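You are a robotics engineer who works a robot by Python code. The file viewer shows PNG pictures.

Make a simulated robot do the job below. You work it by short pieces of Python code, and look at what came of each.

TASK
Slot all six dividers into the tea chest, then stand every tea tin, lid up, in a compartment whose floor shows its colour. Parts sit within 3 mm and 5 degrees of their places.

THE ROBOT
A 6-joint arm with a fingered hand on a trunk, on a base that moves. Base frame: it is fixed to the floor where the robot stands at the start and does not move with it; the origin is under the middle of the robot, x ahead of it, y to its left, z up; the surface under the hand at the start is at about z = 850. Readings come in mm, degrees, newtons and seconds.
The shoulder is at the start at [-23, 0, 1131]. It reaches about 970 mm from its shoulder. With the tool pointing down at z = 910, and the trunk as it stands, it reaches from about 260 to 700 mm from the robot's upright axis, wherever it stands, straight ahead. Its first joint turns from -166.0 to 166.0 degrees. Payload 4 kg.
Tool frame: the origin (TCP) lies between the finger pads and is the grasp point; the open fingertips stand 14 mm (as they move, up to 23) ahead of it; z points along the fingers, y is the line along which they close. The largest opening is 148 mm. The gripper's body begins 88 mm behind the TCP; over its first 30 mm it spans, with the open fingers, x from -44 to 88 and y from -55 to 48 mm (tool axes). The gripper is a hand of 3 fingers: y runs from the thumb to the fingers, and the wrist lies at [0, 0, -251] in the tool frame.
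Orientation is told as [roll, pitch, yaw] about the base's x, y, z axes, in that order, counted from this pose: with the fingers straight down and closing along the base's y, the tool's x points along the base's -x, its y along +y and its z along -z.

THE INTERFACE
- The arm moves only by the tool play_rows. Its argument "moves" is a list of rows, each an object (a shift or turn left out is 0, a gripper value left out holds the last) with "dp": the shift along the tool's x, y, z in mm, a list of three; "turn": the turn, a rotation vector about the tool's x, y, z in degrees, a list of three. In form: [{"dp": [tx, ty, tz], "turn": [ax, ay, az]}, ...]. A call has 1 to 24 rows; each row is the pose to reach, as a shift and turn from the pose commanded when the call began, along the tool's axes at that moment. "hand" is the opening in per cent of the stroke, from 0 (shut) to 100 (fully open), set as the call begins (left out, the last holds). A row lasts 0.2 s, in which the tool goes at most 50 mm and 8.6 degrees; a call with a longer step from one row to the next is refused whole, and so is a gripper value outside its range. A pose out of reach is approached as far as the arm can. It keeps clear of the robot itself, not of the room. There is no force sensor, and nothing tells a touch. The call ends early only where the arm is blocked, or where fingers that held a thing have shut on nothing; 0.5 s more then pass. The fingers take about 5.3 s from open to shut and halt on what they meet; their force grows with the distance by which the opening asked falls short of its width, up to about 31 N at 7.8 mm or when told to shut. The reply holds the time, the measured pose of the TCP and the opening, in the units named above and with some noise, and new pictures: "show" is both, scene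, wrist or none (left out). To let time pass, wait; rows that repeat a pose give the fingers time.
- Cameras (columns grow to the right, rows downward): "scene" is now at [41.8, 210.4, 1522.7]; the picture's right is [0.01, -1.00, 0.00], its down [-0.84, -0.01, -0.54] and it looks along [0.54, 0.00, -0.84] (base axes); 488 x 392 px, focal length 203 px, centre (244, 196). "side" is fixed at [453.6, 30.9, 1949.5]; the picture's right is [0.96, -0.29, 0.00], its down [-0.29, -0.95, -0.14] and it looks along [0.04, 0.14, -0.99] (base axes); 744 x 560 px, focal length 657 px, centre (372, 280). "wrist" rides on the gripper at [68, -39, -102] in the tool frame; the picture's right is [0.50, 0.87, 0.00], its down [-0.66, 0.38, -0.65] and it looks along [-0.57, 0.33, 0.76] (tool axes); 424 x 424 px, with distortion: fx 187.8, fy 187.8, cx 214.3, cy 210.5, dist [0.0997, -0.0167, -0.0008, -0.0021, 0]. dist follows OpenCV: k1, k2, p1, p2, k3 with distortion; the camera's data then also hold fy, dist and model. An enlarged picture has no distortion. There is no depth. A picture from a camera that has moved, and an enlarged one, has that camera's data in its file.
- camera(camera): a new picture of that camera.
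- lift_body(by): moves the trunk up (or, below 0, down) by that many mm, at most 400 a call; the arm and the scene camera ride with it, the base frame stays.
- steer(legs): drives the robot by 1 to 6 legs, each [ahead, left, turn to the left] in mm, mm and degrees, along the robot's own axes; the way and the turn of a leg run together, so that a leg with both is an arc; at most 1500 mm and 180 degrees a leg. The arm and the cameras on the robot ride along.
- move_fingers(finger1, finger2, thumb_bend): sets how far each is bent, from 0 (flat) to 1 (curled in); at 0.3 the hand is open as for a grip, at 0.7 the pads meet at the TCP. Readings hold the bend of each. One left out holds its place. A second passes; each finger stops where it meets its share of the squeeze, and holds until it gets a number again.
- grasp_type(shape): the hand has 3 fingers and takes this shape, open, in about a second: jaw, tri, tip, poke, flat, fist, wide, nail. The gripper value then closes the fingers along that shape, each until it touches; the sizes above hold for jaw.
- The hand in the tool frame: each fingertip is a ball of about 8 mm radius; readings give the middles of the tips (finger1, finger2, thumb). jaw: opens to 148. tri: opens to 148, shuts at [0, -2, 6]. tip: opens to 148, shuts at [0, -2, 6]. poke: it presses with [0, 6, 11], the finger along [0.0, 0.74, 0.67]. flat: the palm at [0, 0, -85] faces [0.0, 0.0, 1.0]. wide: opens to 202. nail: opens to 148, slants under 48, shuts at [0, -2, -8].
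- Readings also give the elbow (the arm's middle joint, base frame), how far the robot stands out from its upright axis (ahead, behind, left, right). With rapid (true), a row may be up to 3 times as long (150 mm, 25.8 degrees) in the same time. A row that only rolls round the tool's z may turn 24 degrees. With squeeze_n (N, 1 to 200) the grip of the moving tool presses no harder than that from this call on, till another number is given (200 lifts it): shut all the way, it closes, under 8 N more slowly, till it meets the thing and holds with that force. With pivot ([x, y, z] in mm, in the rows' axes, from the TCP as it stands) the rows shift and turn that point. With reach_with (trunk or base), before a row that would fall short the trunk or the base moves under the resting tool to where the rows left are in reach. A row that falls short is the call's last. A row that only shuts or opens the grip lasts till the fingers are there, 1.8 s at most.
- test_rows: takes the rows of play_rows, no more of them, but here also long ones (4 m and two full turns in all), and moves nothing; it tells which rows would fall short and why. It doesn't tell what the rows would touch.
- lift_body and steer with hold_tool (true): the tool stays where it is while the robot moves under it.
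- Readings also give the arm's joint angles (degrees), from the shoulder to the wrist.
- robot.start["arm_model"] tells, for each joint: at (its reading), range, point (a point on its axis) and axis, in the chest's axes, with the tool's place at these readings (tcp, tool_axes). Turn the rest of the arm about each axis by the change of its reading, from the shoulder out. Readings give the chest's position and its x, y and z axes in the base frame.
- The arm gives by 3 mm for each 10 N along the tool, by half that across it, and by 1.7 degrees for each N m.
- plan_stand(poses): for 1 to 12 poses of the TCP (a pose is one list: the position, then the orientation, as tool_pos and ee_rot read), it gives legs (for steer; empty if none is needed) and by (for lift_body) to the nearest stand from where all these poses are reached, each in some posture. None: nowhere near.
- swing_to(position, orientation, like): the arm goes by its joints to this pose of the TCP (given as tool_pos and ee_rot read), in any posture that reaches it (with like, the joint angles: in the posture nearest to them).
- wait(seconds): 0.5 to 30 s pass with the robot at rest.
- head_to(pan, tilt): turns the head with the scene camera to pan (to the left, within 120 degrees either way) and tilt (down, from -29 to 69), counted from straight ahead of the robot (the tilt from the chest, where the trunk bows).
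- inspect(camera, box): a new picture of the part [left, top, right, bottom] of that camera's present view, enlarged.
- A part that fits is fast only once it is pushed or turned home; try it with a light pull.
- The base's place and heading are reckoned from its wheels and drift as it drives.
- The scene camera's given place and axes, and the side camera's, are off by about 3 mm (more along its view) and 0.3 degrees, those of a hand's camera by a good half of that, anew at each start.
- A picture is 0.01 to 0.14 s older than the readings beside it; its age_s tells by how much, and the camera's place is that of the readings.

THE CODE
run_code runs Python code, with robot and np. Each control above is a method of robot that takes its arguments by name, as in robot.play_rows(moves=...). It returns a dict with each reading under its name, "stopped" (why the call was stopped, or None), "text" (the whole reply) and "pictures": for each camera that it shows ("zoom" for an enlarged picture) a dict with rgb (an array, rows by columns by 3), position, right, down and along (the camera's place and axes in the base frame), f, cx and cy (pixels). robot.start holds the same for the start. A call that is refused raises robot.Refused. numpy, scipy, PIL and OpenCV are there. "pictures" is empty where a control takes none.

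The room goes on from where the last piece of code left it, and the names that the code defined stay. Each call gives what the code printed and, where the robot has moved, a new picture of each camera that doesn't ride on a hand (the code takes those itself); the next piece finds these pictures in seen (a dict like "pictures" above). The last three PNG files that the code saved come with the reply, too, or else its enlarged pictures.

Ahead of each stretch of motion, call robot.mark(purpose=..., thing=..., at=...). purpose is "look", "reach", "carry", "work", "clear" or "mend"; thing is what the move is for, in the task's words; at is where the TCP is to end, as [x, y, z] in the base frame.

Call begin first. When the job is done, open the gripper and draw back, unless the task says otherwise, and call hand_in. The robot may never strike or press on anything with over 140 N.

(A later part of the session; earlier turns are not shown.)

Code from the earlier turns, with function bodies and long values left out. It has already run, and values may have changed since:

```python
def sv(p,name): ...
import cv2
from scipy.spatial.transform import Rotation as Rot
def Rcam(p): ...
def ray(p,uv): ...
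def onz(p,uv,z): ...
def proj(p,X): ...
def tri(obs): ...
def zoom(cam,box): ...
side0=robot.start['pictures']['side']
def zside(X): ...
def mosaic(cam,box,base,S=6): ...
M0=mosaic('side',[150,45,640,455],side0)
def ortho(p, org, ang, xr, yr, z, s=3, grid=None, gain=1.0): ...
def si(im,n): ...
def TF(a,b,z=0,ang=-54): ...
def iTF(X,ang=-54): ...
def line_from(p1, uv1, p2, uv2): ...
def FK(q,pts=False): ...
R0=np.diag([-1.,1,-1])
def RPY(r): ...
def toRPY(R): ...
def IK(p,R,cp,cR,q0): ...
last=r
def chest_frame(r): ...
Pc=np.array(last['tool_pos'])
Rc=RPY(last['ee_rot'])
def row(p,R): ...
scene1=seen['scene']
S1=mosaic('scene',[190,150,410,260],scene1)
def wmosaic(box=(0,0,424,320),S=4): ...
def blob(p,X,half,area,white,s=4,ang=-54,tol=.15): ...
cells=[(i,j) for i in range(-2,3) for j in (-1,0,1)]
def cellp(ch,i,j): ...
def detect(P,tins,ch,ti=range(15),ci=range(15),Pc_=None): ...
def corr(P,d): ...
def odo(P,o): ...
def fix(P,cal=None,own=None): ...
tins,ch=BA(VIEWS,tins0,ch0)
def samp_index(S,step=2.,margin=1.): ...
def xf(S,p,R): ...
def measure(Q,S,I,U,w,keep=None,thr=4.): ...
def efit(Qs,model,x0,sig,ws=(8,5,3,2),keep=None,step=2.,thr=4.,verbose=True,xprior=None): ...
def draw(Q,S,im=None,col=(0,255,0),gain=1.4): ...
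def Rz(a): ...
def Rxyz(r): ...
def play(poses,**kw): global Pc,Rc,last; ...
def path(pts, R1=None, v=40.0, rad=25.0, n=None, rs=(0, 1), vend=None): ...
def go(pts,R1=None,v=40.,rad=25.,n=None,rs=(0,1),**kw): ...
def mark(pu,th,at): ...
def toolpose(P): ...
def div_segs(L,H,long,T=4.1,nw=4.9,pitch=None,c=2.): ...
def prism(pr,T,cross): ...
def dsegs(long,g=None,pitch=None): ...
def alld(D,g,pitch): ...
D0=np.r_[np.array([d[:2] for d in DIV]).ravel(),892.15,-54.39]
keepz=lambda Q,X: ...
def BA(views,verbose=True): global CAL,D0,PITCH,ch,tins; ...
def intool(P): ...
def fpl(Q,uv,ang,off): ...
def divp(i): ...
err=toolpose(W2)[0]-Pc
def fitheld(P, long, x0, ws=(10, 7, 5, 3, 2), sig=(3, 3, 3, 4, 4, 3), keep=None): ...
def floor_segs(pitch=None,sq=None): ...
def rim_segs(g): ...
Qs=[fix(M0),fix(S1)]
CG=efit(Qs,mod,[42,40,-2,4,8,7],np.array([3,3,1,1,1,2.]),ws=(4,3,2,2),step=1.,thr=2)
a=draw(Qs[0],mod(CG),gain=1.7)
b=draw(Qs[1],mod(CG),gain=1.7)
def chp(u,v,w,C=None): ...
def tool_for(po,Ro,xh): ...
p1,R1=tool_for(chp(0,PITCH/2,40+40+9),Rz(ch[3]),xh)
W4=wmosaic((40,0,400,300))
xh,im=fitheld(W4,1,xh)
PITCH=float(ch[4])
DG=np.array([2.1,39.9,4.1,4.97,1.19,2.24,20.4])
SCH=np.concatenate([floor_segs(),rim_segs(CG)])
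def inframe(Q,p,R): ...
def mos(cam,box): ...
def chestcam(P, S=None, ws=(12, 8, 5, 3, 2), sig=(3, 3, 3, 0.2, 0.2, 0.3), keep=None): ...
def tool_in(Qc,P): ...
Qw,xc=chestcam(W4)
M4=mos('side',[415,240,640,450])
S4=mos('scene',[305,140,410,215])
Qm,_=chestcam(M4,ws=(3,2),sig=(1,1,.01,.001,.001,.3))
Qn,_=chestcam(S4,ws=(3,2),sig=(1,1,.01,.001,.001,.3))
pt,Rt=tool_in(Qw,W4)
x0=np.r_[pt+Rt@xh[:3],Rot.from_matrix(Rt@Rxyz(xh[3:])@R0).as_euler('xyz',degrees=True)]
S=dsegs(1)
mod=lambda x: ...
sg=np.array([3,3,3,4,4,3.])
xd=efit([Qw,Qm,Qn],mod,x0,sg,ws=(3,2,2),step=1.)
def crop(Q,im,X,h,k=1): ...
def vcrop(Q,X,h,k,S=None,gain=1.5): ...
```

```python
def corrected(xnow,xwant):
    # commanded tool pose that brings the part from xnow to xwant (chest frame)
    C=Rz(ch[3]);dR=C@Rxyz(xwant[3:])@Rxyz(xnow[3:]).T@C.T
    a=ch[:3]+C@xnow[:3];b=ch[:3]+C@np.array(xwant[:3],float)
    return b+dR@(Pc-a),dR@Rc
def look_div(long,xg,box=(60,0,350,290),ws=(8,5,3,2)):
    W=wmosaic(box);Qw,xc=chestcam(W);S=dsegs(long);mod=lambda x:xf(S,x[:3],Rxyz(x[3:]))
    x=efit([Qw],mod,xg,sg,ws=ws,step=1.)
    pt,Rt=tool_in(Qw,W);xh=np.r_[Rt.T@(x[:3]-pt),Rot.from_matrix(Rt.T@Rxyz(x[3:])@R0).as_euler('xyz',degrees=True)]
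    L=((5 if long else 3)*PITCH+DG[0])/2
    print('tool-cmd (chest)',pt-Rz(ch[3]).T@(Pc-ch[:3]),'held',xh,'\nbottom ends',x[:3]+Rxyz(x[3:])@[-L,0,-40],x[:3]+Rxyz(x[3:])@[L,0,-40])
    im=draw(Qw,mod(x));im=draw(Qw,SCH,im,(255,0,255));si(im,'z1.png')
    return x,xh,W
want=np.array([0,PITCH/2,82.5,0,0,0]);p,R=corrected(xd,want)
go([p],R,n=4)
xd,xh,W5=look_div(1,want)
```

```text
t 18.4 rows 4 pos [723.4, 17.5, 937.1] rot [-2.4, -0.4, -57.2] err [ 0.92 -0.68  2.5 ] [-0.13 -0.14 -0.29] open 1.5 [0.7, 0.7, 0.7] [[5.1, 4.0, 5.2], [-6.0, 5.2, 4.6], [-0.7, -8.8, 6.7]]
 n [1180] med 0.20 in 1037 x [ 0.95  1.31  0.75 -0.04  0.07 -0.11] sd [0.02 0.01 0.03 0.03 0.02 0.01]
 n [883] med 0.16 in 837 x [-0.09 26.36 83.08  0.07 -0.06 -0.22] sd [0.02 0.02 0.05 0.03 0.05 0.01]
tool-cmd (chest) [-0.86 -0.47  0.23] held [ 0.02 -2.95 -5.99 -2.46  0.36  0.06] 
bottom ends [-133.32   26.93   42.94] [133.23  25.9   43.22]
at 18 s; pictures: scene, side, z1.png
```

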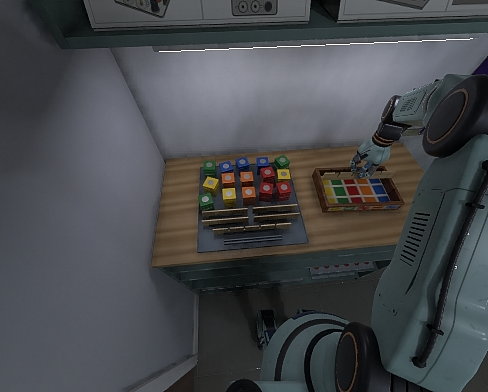

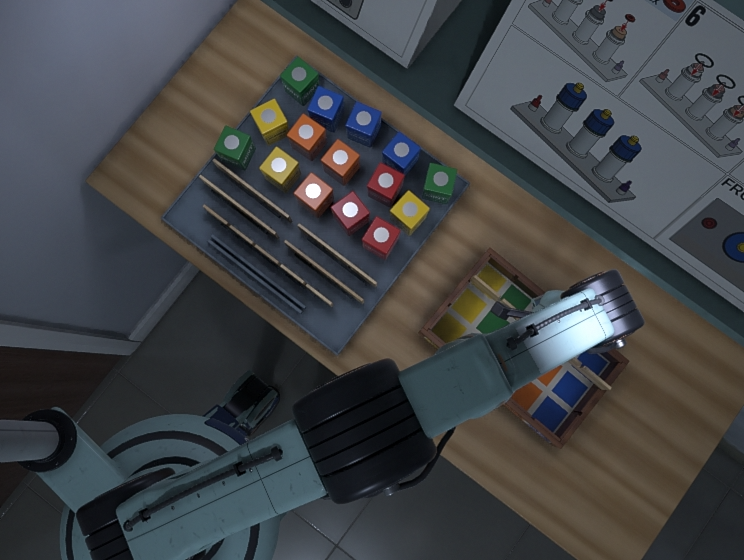

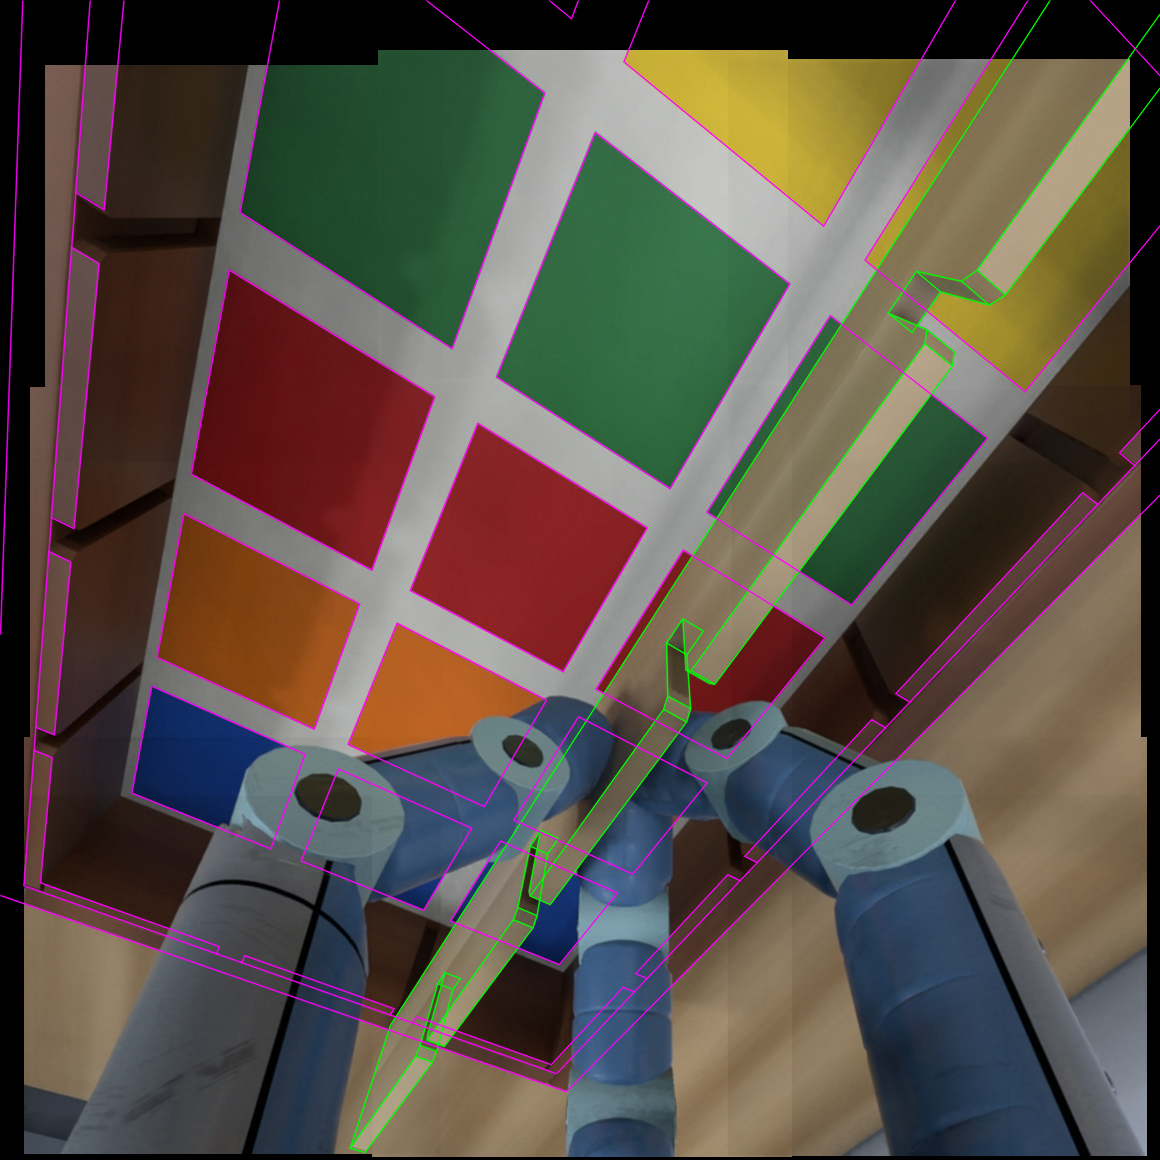

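```python
want=np.array([0,PITCH/2,66,0,0,-.1]);p,R=corrected(xd,want)
go([p],R,n=5)
xd,xh,W5=look_div(1,want)
```

```text
t 19.7 rows 5 pos [724.4, 16.5, 918.2] rot [-2.4, -0.4, -57.2] err [ 1.82 -1.66  0.69] [-0.14 -0.24 -0.41] open 1.5 [0.7, 0.7, 0.7] [[5.1, 4.0, 5.2], [-6.0, 5.2, 4.6], [-0.7, -8.8, 6.7]]
 n [917] med 0.18 in 833 x [ 0.96  0.81  1.15 -0.18  0.06  0.07] sd [0.02 0.02 0.03 0.03 0.02 0.01]
 n [880] med 0.16 in 822 x [ 0.3  26.25 65.9   0.23 -0.01 -0.12] sd [0.02 0.02 0.05 0.03 0.05 0.02]
tool-cmd (chest) [-0.55 -0.64  0.12] held [ 0.02 -2.96 -6.01 -2.58  0.39 -0.03] 
bottom ends [-132.96   26.69   25.87] [133.59  26.11  25.93]
at 20 s; pictures: scene, side, z1.png
```

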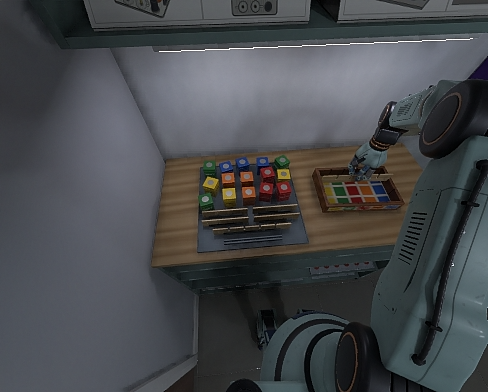

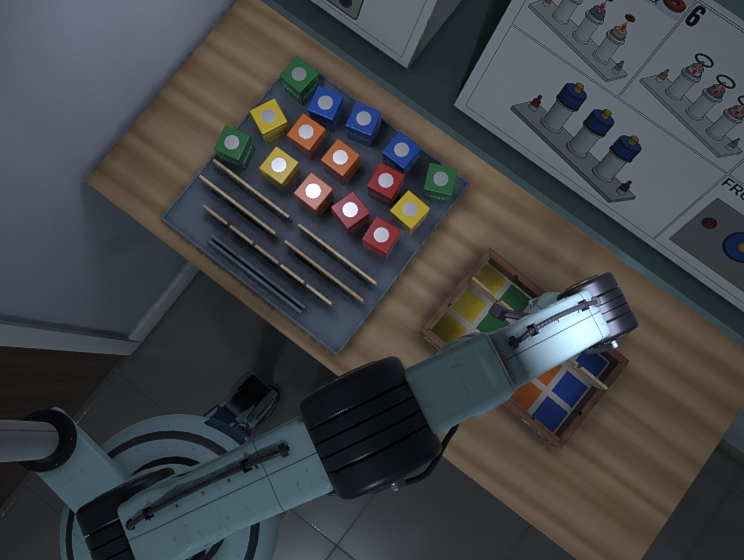

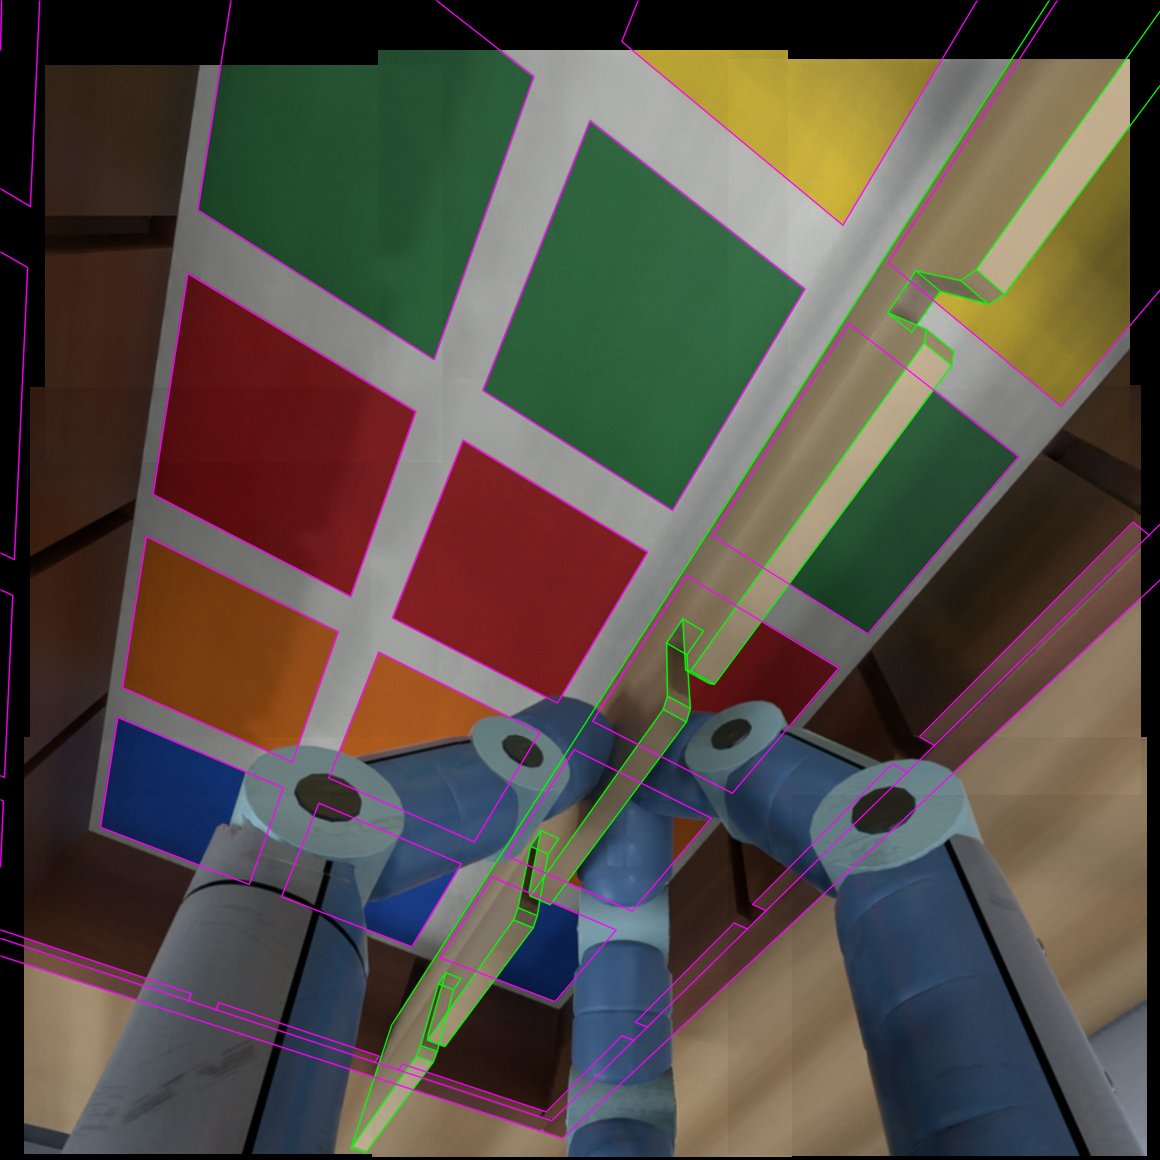

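```python
want=np.array([-.1,PITCH/2,38.7,0.1,0,-.1]);p,R=corrected(xd,want)
go([p],R,n=6)
xd,xh,W5=look_div(1,np.array([0,PITCH/2,39.7,0,0,0]))
```

```text
t 21.3 rows 6 pos [722.7, 18.8, 891.1] rot [-2.4, -0.4, -57.2] err [0.18 0.19 0.79] [-0.08 -0.35 -0.44] open 1.6 [0.7, 0.7, 0.7] [[5.1, 4.0, 5.2], [-6.0, 5.2, 4.6], [-0.7, -8.8, 6.7]]
 n [824] med 0.20 in 711 x [ 0.86  0.79  0.47 -0.08  0.1  -0.09] sd [0.02 0.02 0.03 0.03 0.02 0.01]
 n [880] med 0.18 in 821 x [-0.37 26.64 39.7   0.19 -0.01 -0.1 ] sd [0.02 0.02 0.06 0.03 0.06 0.02]
tool-cmd (chest) [-0.85 -0.49  0.89] held [-0.01 -2.91 -6.24 -2.52  0.4  -0.05] 
bottom ends [-133.64   27.     -0.32] [132.91  26.55  -0.29]
at 21 s; pictures: scene, side, z1.png
```

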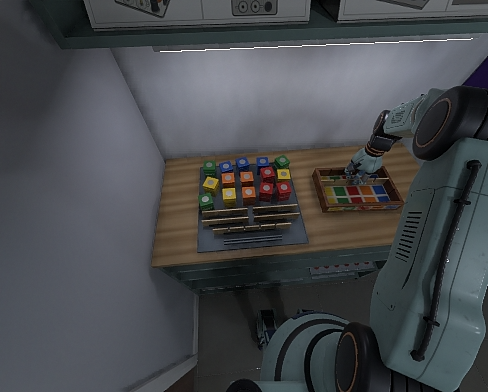

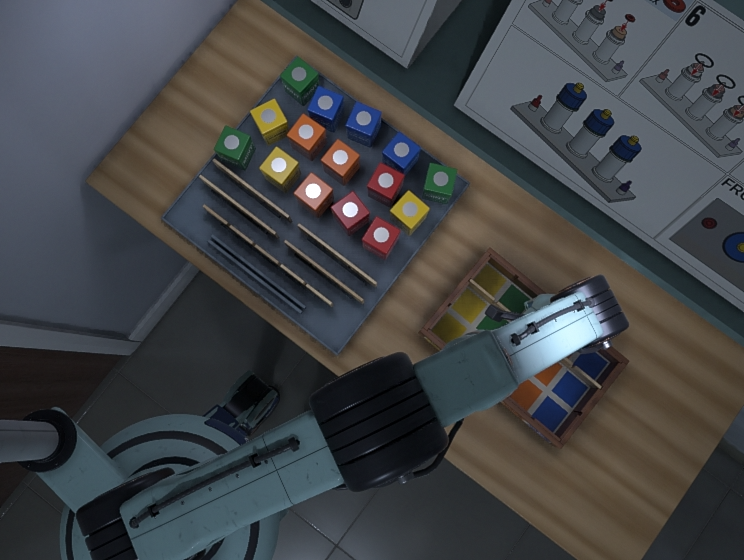

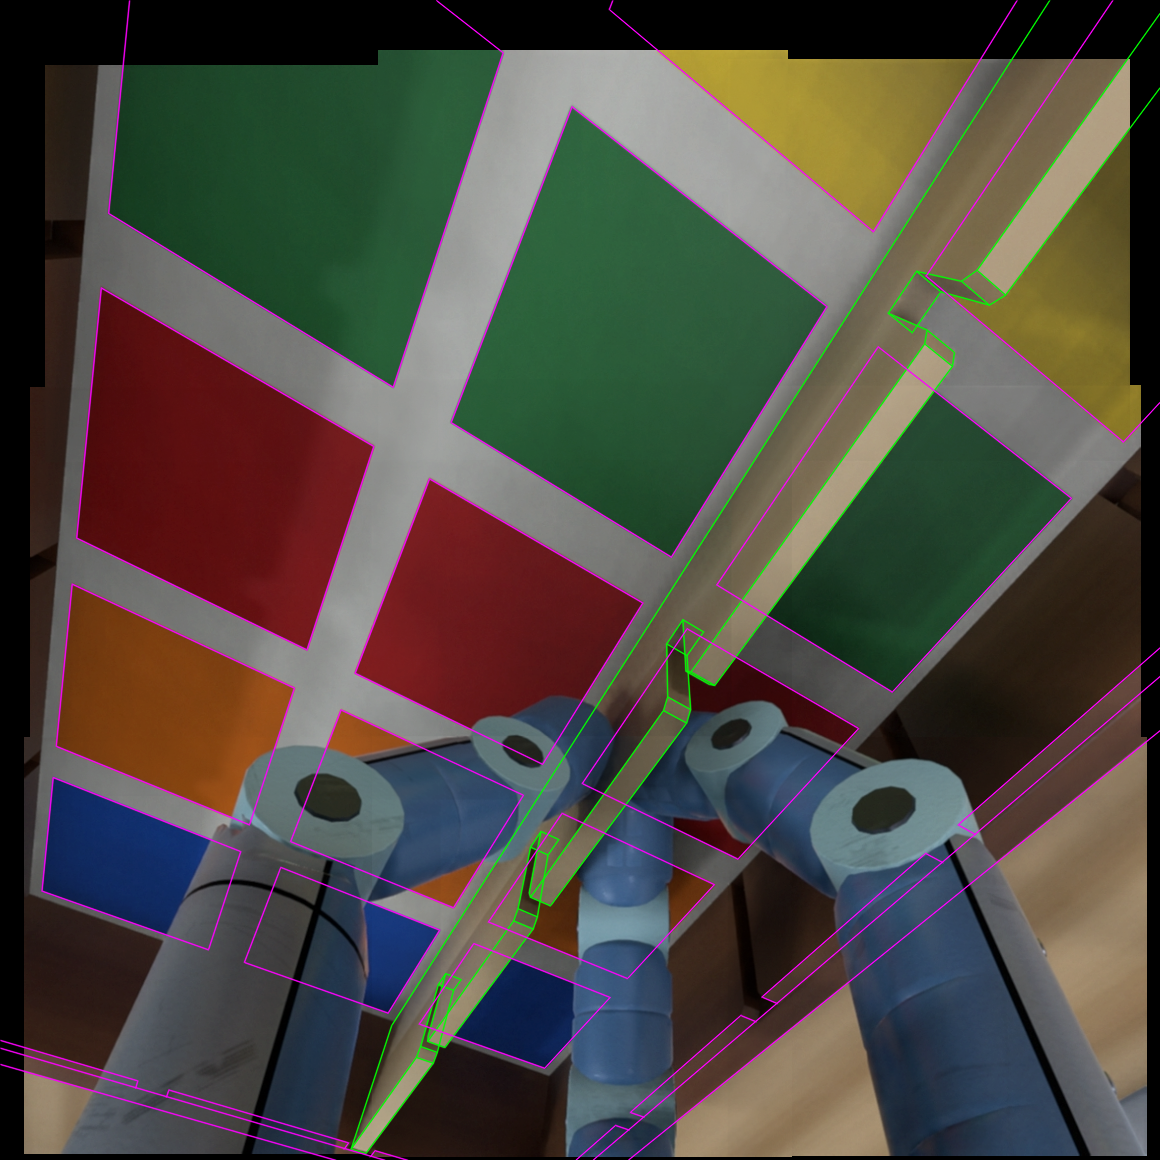

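```python
xh_long=xh.copy()
mark('clear','long divider',Pc+[0,0,45])
play([(Pc,Rc)],hand=14.5)
Rg=RPY([0,0,D0[13]]);G=divp(1)+Rg@[0,2.5,0]+[0,0,-4.5]-err*.7
mark('reach','long divider',G)
go([Pc+[0,0,58],G+[0,0,58],G+[0,0,24]],Rg,v=45,rad=[25,17],rs=(.15,.85))
def traycam(P,ids,ws=(12,8,5,3,2)):
    a,b=dsegs(1),dsegs(0);c=divp(ids[0])
    S=np.concatenate([xf(a if i<2 else b,divp(i)-c,Rz(D0[13])) for i in ids]);Q=inframe(fix(P),c,np.eye(3))
    x=efit([Q],lambda x:xf(S,x[:3],Rxyz(x[3:])),np.zeros(6),np.array([3,3,3,.2,.2,.3]),ws=ws,keep=lambda Q,X:X[:,2]>-25)
    Q=inframe(Q,x[:3],Rxyz(x[3:]));si(draw(Q,S),'z1.png');pt,Rt=tool_in(Q,P)
    print('tool-cmd (table)',iTF(pt+c-Pc),'divider in tool',Rt.T@-pt,toRPY(Rt));return pt+c-Pc
W6=wmosaic((110,0,400,290));e6=traycam(W6,[1,2,3,4,5])
```

```text
t 22.5 rows 1 pos [724.2, 17.6, 889.8] rot [-2.4, -0.4, -57.2] err [ 1.68 -1.01 -0.51] [-0.08 -0.35 -0.44] open 23.2 [0.64, 0.64, 0.63] [[15.6, 9.9, 6.3], [-15.9, 10.0, 5.7], [0.0, -18.8, 6.5]]
t 26.2 rows 17 pos [348.4, 266.3, 915.6] rot [0.1, 0.0, -54.8] err [1.44 0.35 1.41] [ 0.06 -0.08 -0.37] open 23.2 [0.64, 0.64, 0.64] [[15.6, 9.9, 6.3], [-15.9, 10.0, 5.7], [0.0, -18.8, 6.5]]
 n [842] med 0.24 in 748 x [ 1.18  0.3   1.72  0.02 -0.03  0.01] sd [0.03 0.03 0.08 0.03 0.06 0.02]
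tool-cmd (table) [ 0.07  0.14 -0.51] divider in tool [ 0.06 -2.18 18.44] [  0.15   0.01 -54.86]
at 26 s; pictures: scene, side, z1.png
```

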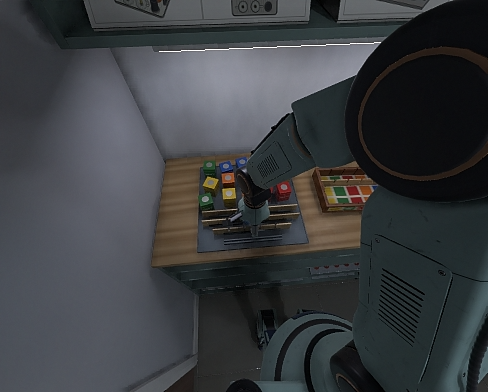

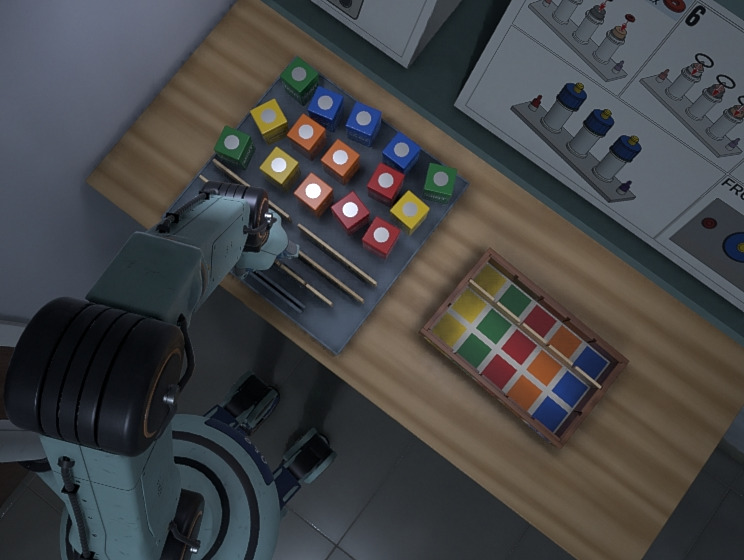

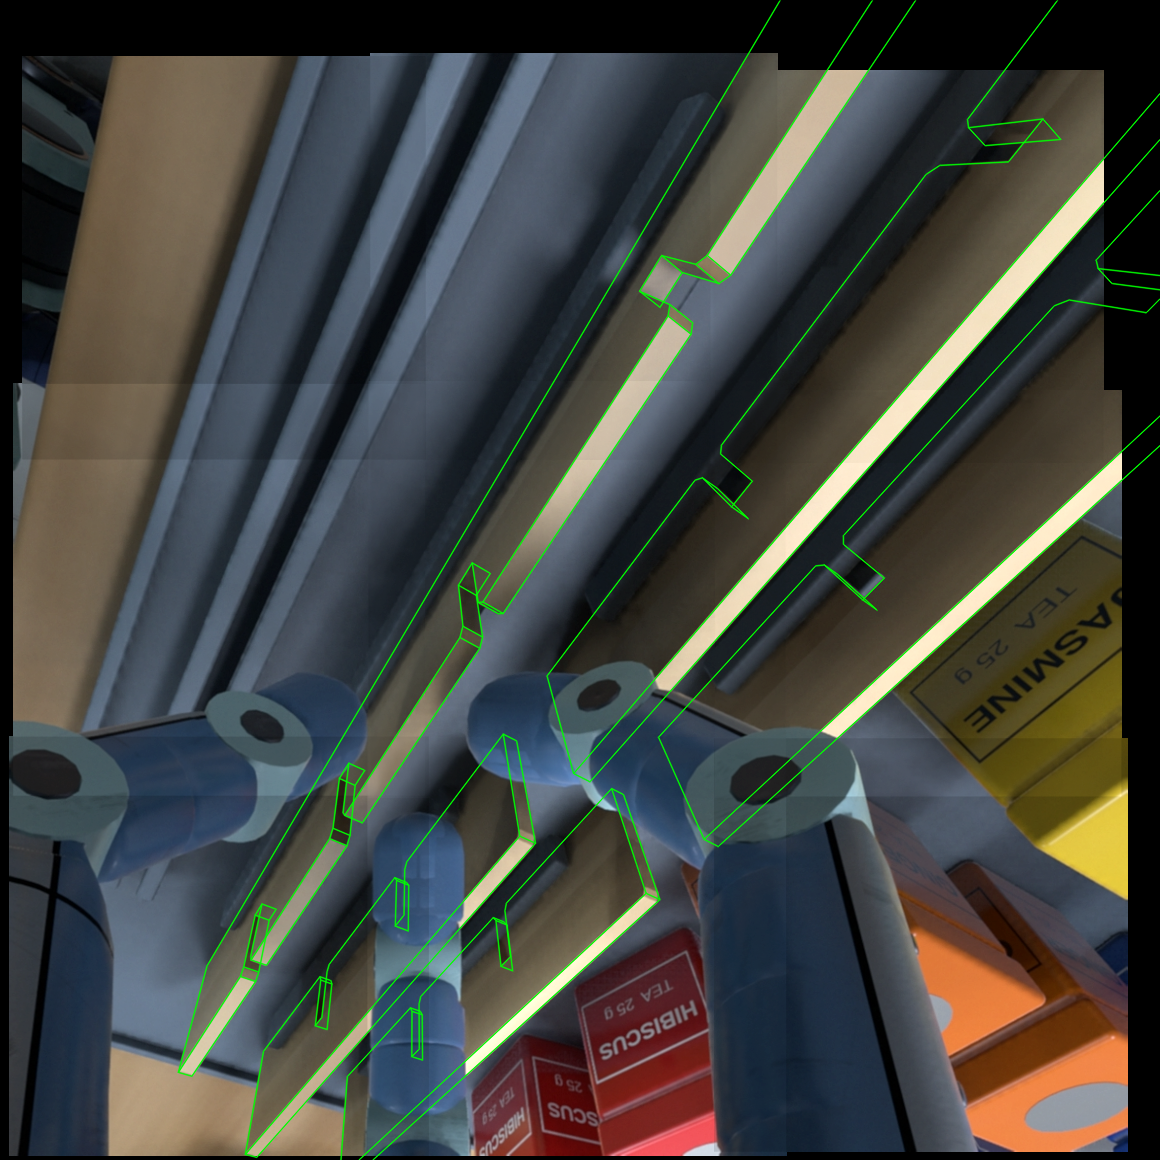

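```python
G=divp(1)+Rg@[0,2.8,0]+[0,0,-4.5]-e6
go([G],Rz(.35)@Rg,v=10)
play([(Pc,Rc)],hand=0,squeeze_n=14)
p1,R1=tool_for(chp(.7,-PITCH/2+.5,85),Rz(ch[3]+.25),xh_long)
mark('carry','long divider',p1-[0,0,46])
go([Pc+[0,0,76],np.r_[p1[:2],Pc[2]+76],p1],R1,v=42,rad=[22,20],rs=(.15,.9))
want=np.array([0,-PITCH/2,85,0,0,0])
xd,xh,W7=look_div(1,want,ws=(14,10,7,5,3,2))
```

```text
t 27.3 rows 4 pos [348.0, 267.7, 891.1] rot [0.1, 0.2, -54.2] err [ 0.55  1.3  -0.14] [ 0.22  0.04 -0.12] open 23.2 [0.64, 0.64, 0.64] [[15.6, 9.9, 6.3], [-15.9, 10.0, 5.7], [0.0, -18.8, 6.5]]
t 29.0 rows 1 pos [347.7, 267.3, 890.6] rot [0.1, 0.2, -54.2] err [ 0.25  0.9  -0.64] [ 0.22  0.04 -0.12] open 4.5 [0.71, 0.71, 0.68] [[4.8, 4.5, 5.0], [-5.2, 3.5, 4.4], [-0.2, -11.5, 5.7]]
t 32.9 rows 18 pos [679.0, -9.5, 936.7] rot [-2.4, -0.5, -56.8] err [0.93 0.95 0.21] [-0.01 -0.15  0.03] open 4.5 [0.71, 0.71, 0.68] [[4.8, 4.5, 5.0], [-5.2, 3.5, 4.4], [0.4, -9.5, 5.5]]
 n [1018] med 0.20 in 888 x [0.93 0.84 0.12 0.01 0.07 0.11] sd [0.02 0.02 0.04 0.03 0.02 0.01]
 n [885] med 0.16 in 848 x [ -0.17 -27.6   83.56   1.01  -0.42  -0.07] sd [0.02 0.02 0.05 0.03 0.05 0.01]
tool-cmd (chest) [-1.13 -0.3  -0.37] held [-0.27 -4.21 -5.12 -3.46 -0.01  0.22] 
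bottom ends [-133.14  -26.73   42.59] [133.4  -27.06  44.54]
at 33 s; pictures: scene, side, z1.png
```

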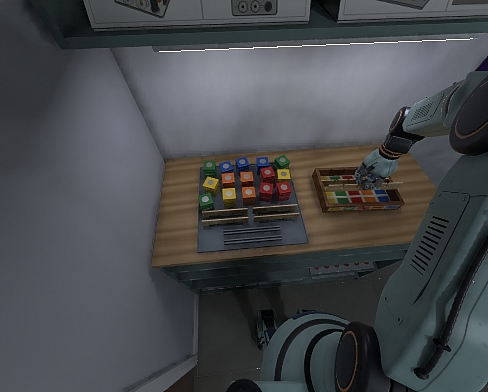

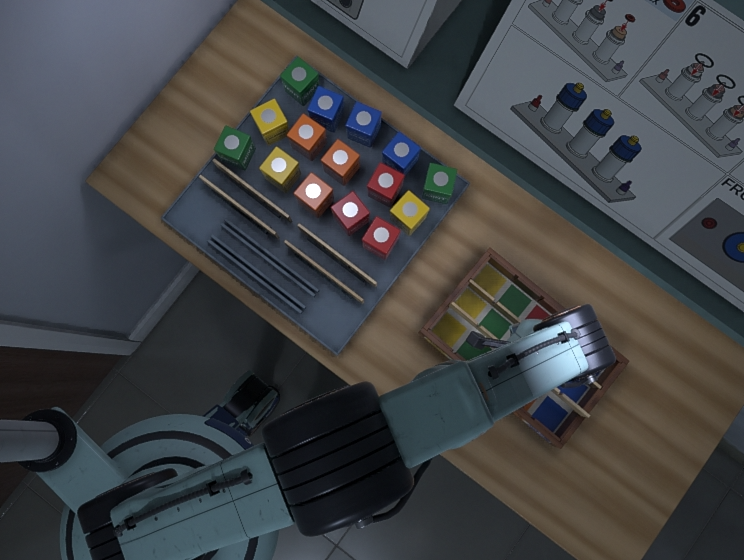

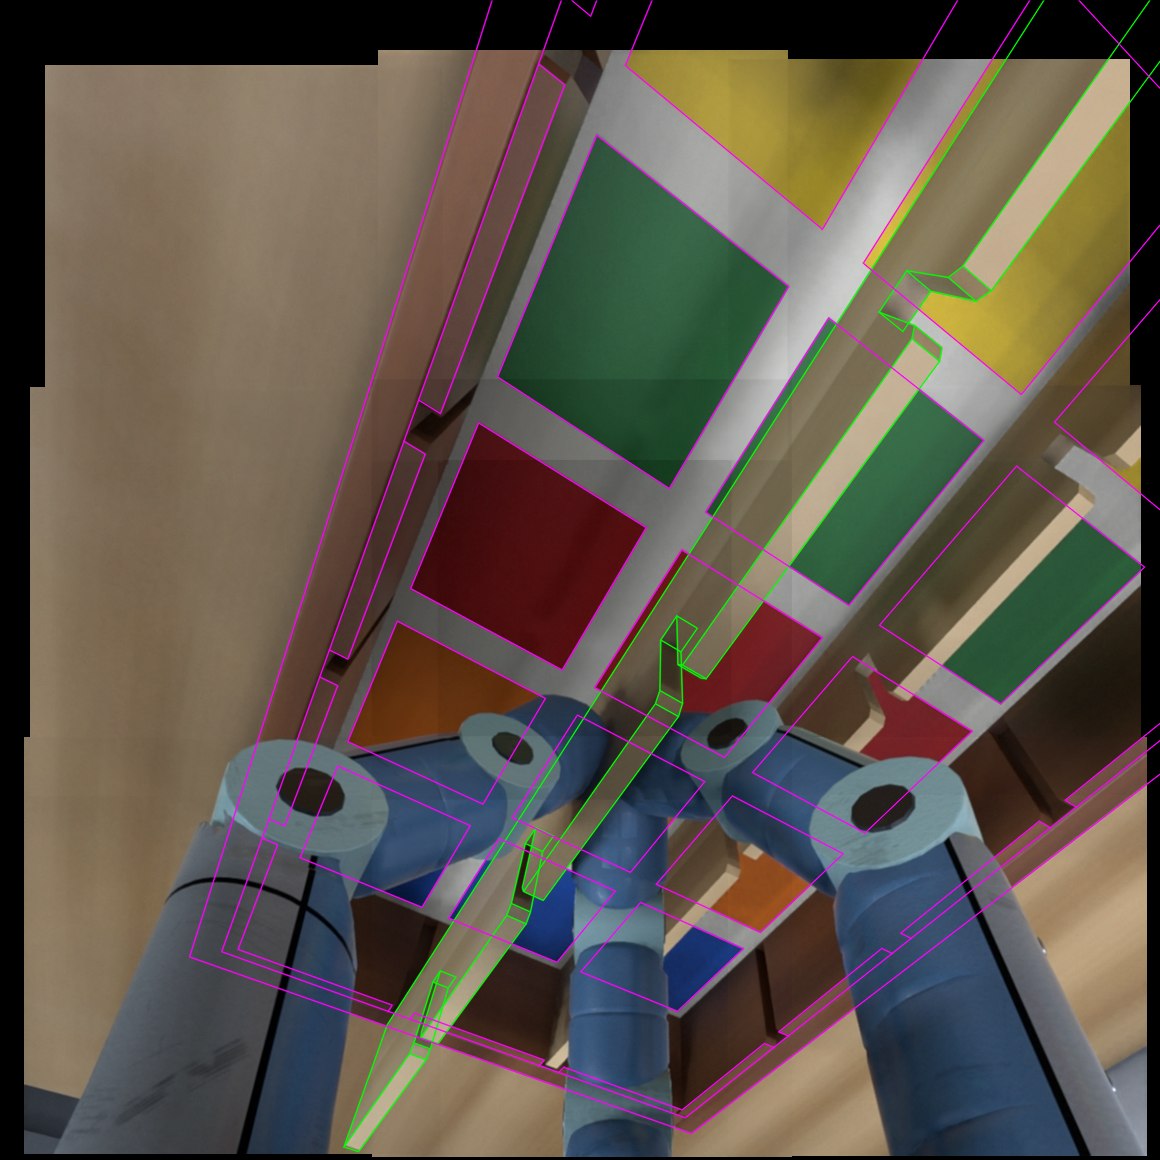

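```python
def insert(long,xd,xh,tgt):
    w=np.array(tgt,float);ps=[]
    for z in (min(xd[2]-.7,84),81.7,79,75,70,67): w[2]=z;ps.append(corrected(xd,w))
    play(ps)
    x2,h2,W=look_div(long,w)
    if abs(x2[2]-67)>1.3 or abs(h2[2]-xh[2])>.7 or abs(h2[4]-xh[4])>.8: print('NOT FREE');return x2,h2,False
    w[2]=38.7;p,R=corrected(x2,w);go([p],R,n=6)
    w[2]=39.7;x3,h3,W=look_div(long,w)
    return x3,h3,abs(x3[2]-39.7)<.7
xd,xh,ok=insert(1,xd,xh,[-.15,-PITCH/2,0,0,0,0]);print(ok)
```

```text
t 34.4 rows 6 pos [679.8, -9.1, 919.4] rot [-3.4, 0.2, -56.7] err [ 0.85  0.74 -0.45] [ 0.22 -0.01  0.06] open 4.5 [0.71, 0.71, 0.68] [[4.8, 4.5, 5.0], [-5.2, 3.5, 4.4], [0.4, -9.5, 5.5]]
 n [946] med 0.20 in 809 x [0.57 1.13 2.09 0.05 0.1  0.09] sd [0.02 0.01 0.03 0.03 0.02 0.01]
 n [877] med 0.14 in 850 x [  0.27 -26.24  66.56   0.1    0.11  -0.06] sd [0.02 0.02 0.05 0.03 0.05 0.01]
tool-cmd (chest) [-0.72 -0.09 -0.82] held [-0.27 -4.22 -5.14 -3.53 -0.01  0.22] 
bottom ends [-133.09  -26.03   26.82] [133.46 -26.31  26.3 ]
t 35.9 rows 6 pos [679.8, -8.7, 892.1] rot [-3.3, 0.1, -56.8] err [1.25 0.91 0.12] [ 0.34 -0.17 -0.1 ] open 4.5 [0.71, 0.71, 0.68] [[4.8, 4.5, 5.0], [-5.2, 3.5, 4.4], [0.4, -9.5, 5.5]]
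 n [744] med 0.19 in 636 x [ 0.91  0.97  0.04  0.02 -0.01  0.06] sd [0.02 0.01 0.03 0.03 0.02 0.01]
 n [741] med 0.21 in 694 x [ -0.6  -26.13  39.73   0.21  -0.02  -0.02] sd [0.02 0.02 0.06 0.04 0.05 0.01]
tool-cmd (chest) [-1.16  0.22  0.05] held [-0.24 -4.22 -5.32 -3.59 -0.14  0.21] 
bottom ends [-133.86  -25.92   -0.33] [132.69 -26.03  -0.21]
True
at 36 s; pictures: scene, side, z1.png
```

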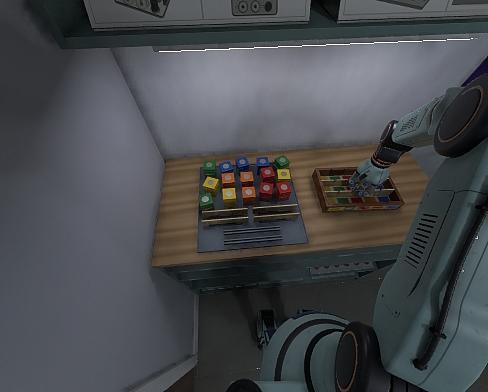

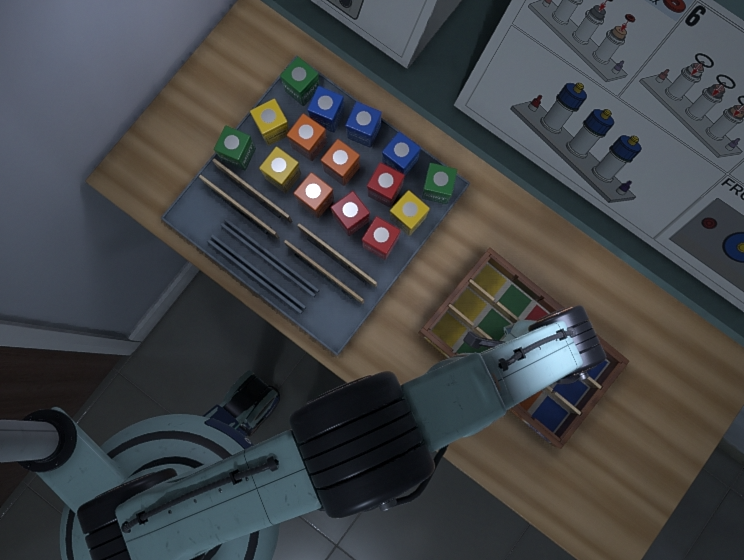

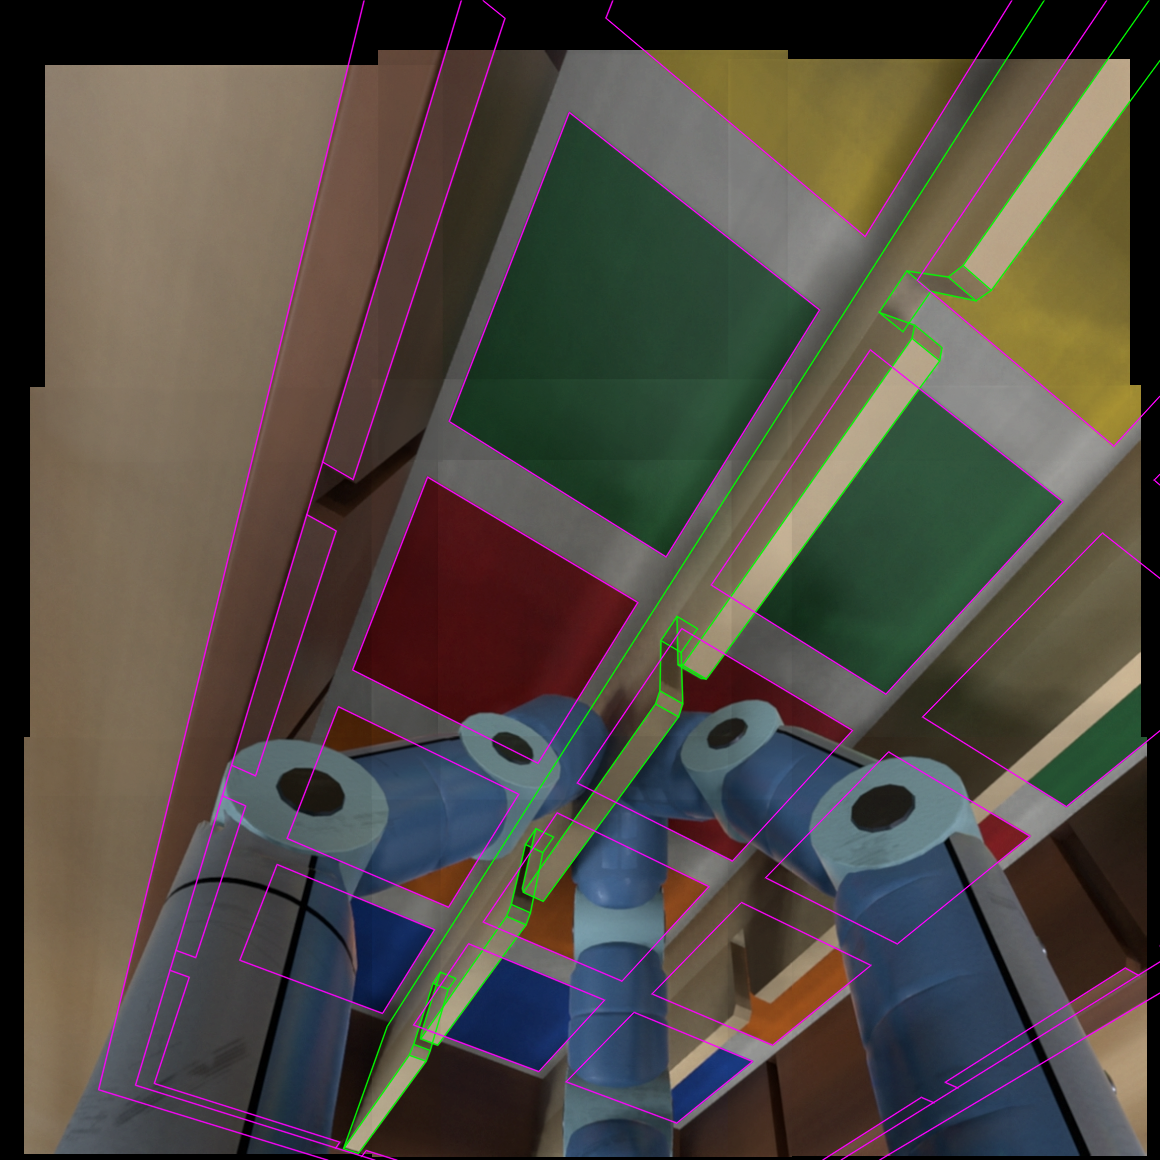

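```python
Q=intool(W7)
print('closed PIP',fpl(Q,(310,791),-90,10.5),fpl(Q,(883,805),30,10.5),'DIP',fpl(Q,(512,748),-90,10),fpl(Q,(727,733),30,10))
Q6=intool(W6)
print('14.5% PIP',fpl(Q6,(45,774),-90,10.5),fpl(Q6,(765,780),30,10.5),'DIP',fpl(Q6,(261,725),-90,10),fpl(Q6,(598,695),30,10))
Wf=wmosaic((160,160,270,240),6);Qf=intool(Wf)
def plane_view(Q,ang,s=10):
    e=np.array([np.cos(np.radians(ang)),np.sin(np.radians(ang)),0])
    A,B=np.meshgrid(np.arange(-10,50,1/s),np.arange(-25,35,1/s));X=A[...,None]*e+B[...,None]*np.array([0,0,1.])
    uv=proj(Q,X.reshape(-1,3)).reshape(*A.shape,2).astype(np.float32);return cv2.remap(Q['rgb'],uv[...,0],uv[...,1],cv2.INTER_CUBIC)
im=cv2.resize((Wf['rgb']*2.2).clip(0,255).astype(np.uint8),None,fx=2,fy=2,interpolation=cv2.INTER_CUBIC)
for t in last['fingertips']:
    uv=proj(Qf,t)*2;cv2.circle(im,tuple(int(k) for k in uv),int(16*Qf['f']/np.linalg.norm(t-Qf['position'])),(255,0,0),1)
si(im,'z1.png')
k=zoom('scene',[330,145,411,210]);si(cv2.resize((k['rgb']*1.7).clip(0,255).astype(np.uint8),None,fx=2.5,fy=2.5,interpolation=cv2.INTER_CUBIC),'z2.png')
```

```text
closed PIP [ 44.23 -38.34] [ 40.24 -38.16] DIP [ 22.88 -13.3 ] [ 24.51 -10.57]
14.5% PIP [ 50.61 -39.65] [ 48.74 -39.31] DIP [ 30.69 -13.42] [35.67 -9.39]
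at 36 s; pictures: z1.png, z2.png
```

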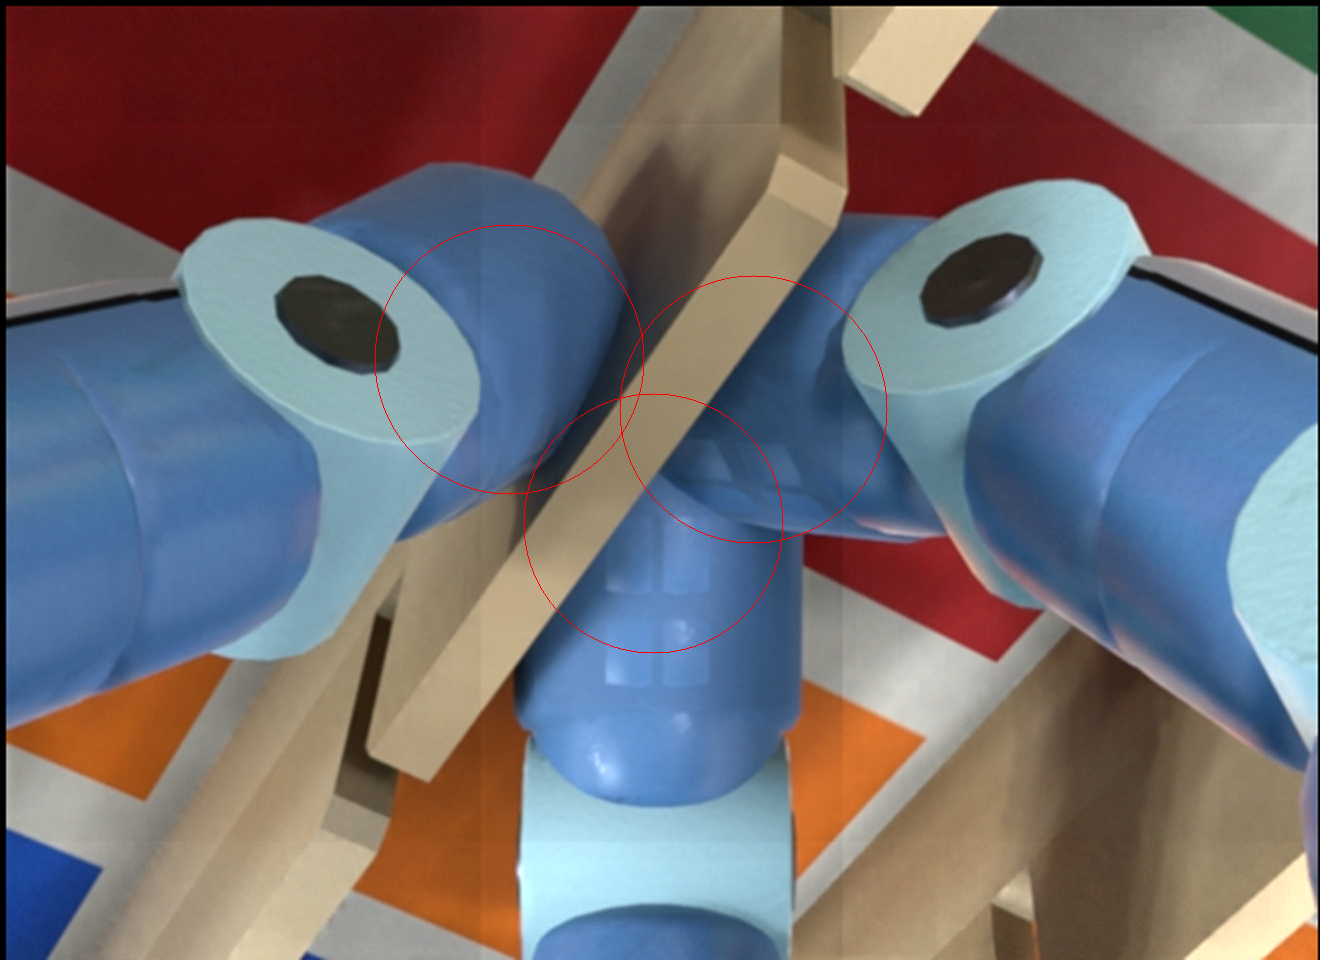

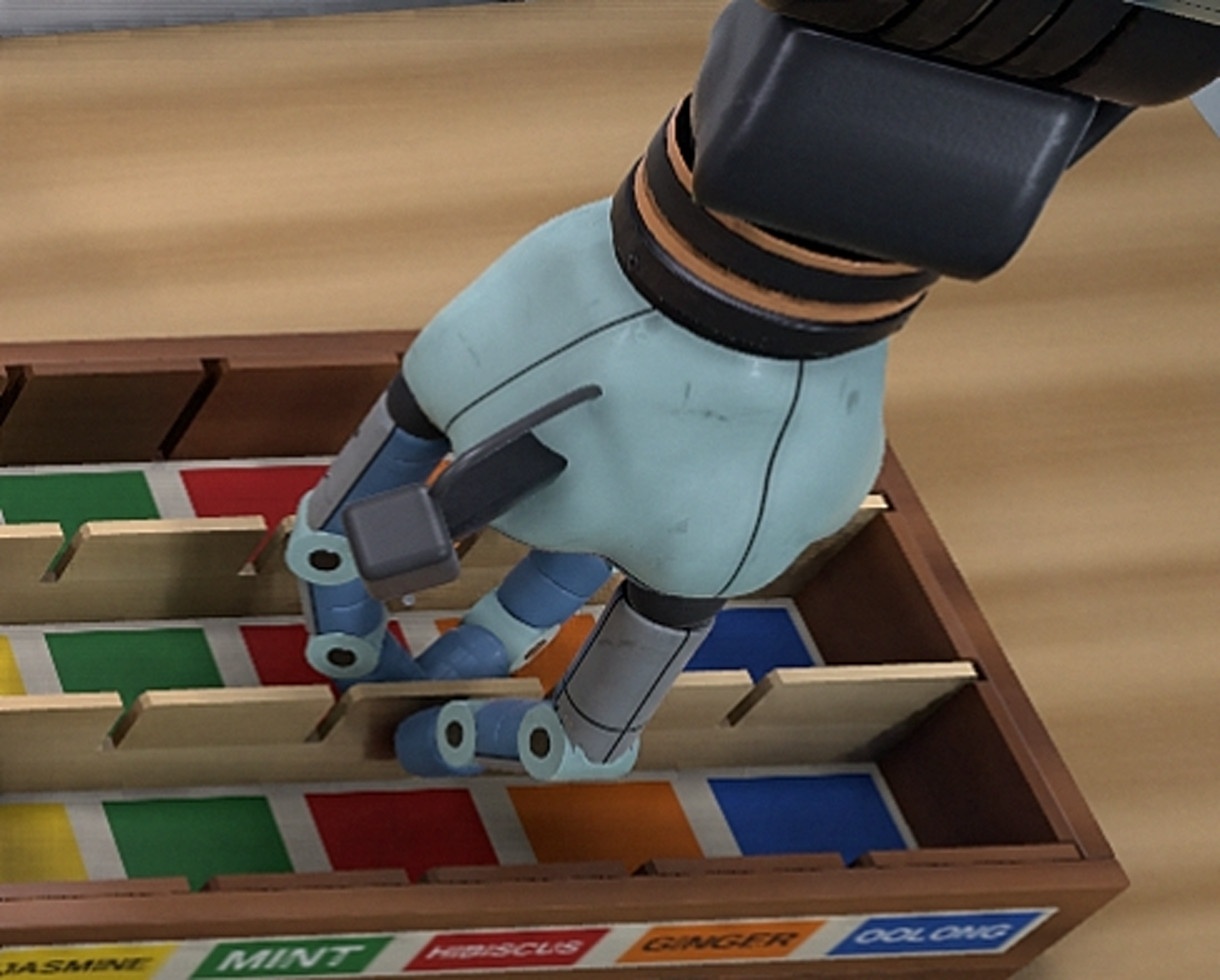

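```python
mark('clear','long divider',Pc+[0,0,45])
play([(Pc,Rc)],hand=11)
Rg=RPY([0,0,D0[13]+.1]);G=divp(3)+Rg@[0,3.0,0]+[0,0,-1.2]-e6
mark('reach','short divider',G)
go([Pc+[0,0,58],G+[0,0,55],G+[0,0,21]],Rg,v=45,rad=[25,17],rs=(.15,.85))
W8=wmosaic((110,0,400,290));e8=traycam(W8,[3,2,4,5])
# tin lids: yaw and size from the first side mosaic
def lid_segs(h,m=4):
    k=np.array([[-1,-1],[1,-1],[1,1],[-1,1]])*h;S=[]
    for i in range(4):
        a,b=k[i],k[(i+1)%4];d=(b-a)/2/h;S.append((np.r_[a+d*m,0],np.r_[b-d*m,0],[0,0,1],[0,0,1]))
    return np.array(S,float)
yg=[-4,13,13,-1,24,-25,1,0,9,-4,14,0,-1,-16,6];tyaw=[];Qm0=fix(M0);im=None
for k in range(15):
    mod=lambda x:xf(lid_segs(x[1]),tins[k]+[0,0,-.7],Rz(x[0]))
    x=efit([Qm0],mod,[yg[k]-54,22.6],np.array([3,1.]),ws=(4,3,2),step=1.);tyaw.append(x[0]);im=draw(Qm0,mod(x),im,gain=1.2)
si(im[50:1300,350:1900],'z2.png')
```

```text
t 37.2 rows 1 pos [679.7, -8.9, 891.8] rot [-3.4, 0.2, -56.9] err [ 1.15  0.71 -0.18] [ 0.37 -0.03 -0.2 ] open 15.6 [0.66, 0.66, 0.66] [[13.0, 7.8, 5.8], [-13.5, 7.9, 6.5], [-0.5, -15.8, 6.6]]
t 40.1 rows 13 pos [429.4, 214.5, 915.8] rot [-0.1, -0.1, -54.5] err [1.07 0.75 0.26] [-0.14  0.02 -0.17] open 15.9 [0.66, 0.66, 0.66] [[13.8, 7.8, 5.2], [-13.7, 8.0, 5.8], [-0.5, -15.8, 6.6]]
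 n [365] med 0.13 in 345 x [ 1.76 -0.45  1.13 -0.02 -0.02  0.06] sd [0.05 0.06 0.1  0.07 0.1  0.03]
tool-cmd (table) [-0.45 -0.06 -0.81] divider in tool [-0.55 -2.75 19.51] [ -0.13   0.07 -54.46]
 n [129] med 0.35 in 74 x [-58.47  22.49] sd [0.25 0.04]
 n [148] med 0.69 in 64 x [-39.91  22.75] sd [0.35 0.07]
 n [148] med 0.32 in 94 x [-40.27  22.67] sd [0.19 0.03]
 n [147] med 0.32 in 111 x [-55.42  22.61] sd [0.21 0.04]
 n [145] med 0.44 in 89 x [-30.58  22.63] sd [0.22 0.04]
 n [148] med 1.11 in 61 x [-78.13  22.89] sd [0.26 0.05]
 n [148] med 0.80 in 66 x [-52.47  22.96] sd [0.25 0.05]
 n [148] med 0.50 in 75 x [-54.45  22.71] sd [0.27 0.05]
 n [148] med 0.35 in 122 x [-45.35  22.65] sd [0.21 0.04]
 n [135] med 0.68 in 61 x [-58.45  22.87] sd [0.23 0.04]
 n [146] med 0.42 in 102 x [-40.52  22.64] sd [0.23 0.04]
 n [148] med 0.47 in 92 x [-53.52  22.64] sd [0.33 0.06]
 n [148] med 0.38 in 108 x [-55.41  22.73] sd [0.22 0.04]
 n [145] med 0.38 in 75 x [-69.86  22.71] sd [0.2  0.04]
 n [148] med 0.48 in 92 x [-48.07  23.03] sd [0.23 0.04]
at 40 s; pictures: scene, side, z1.png, z2.png
```

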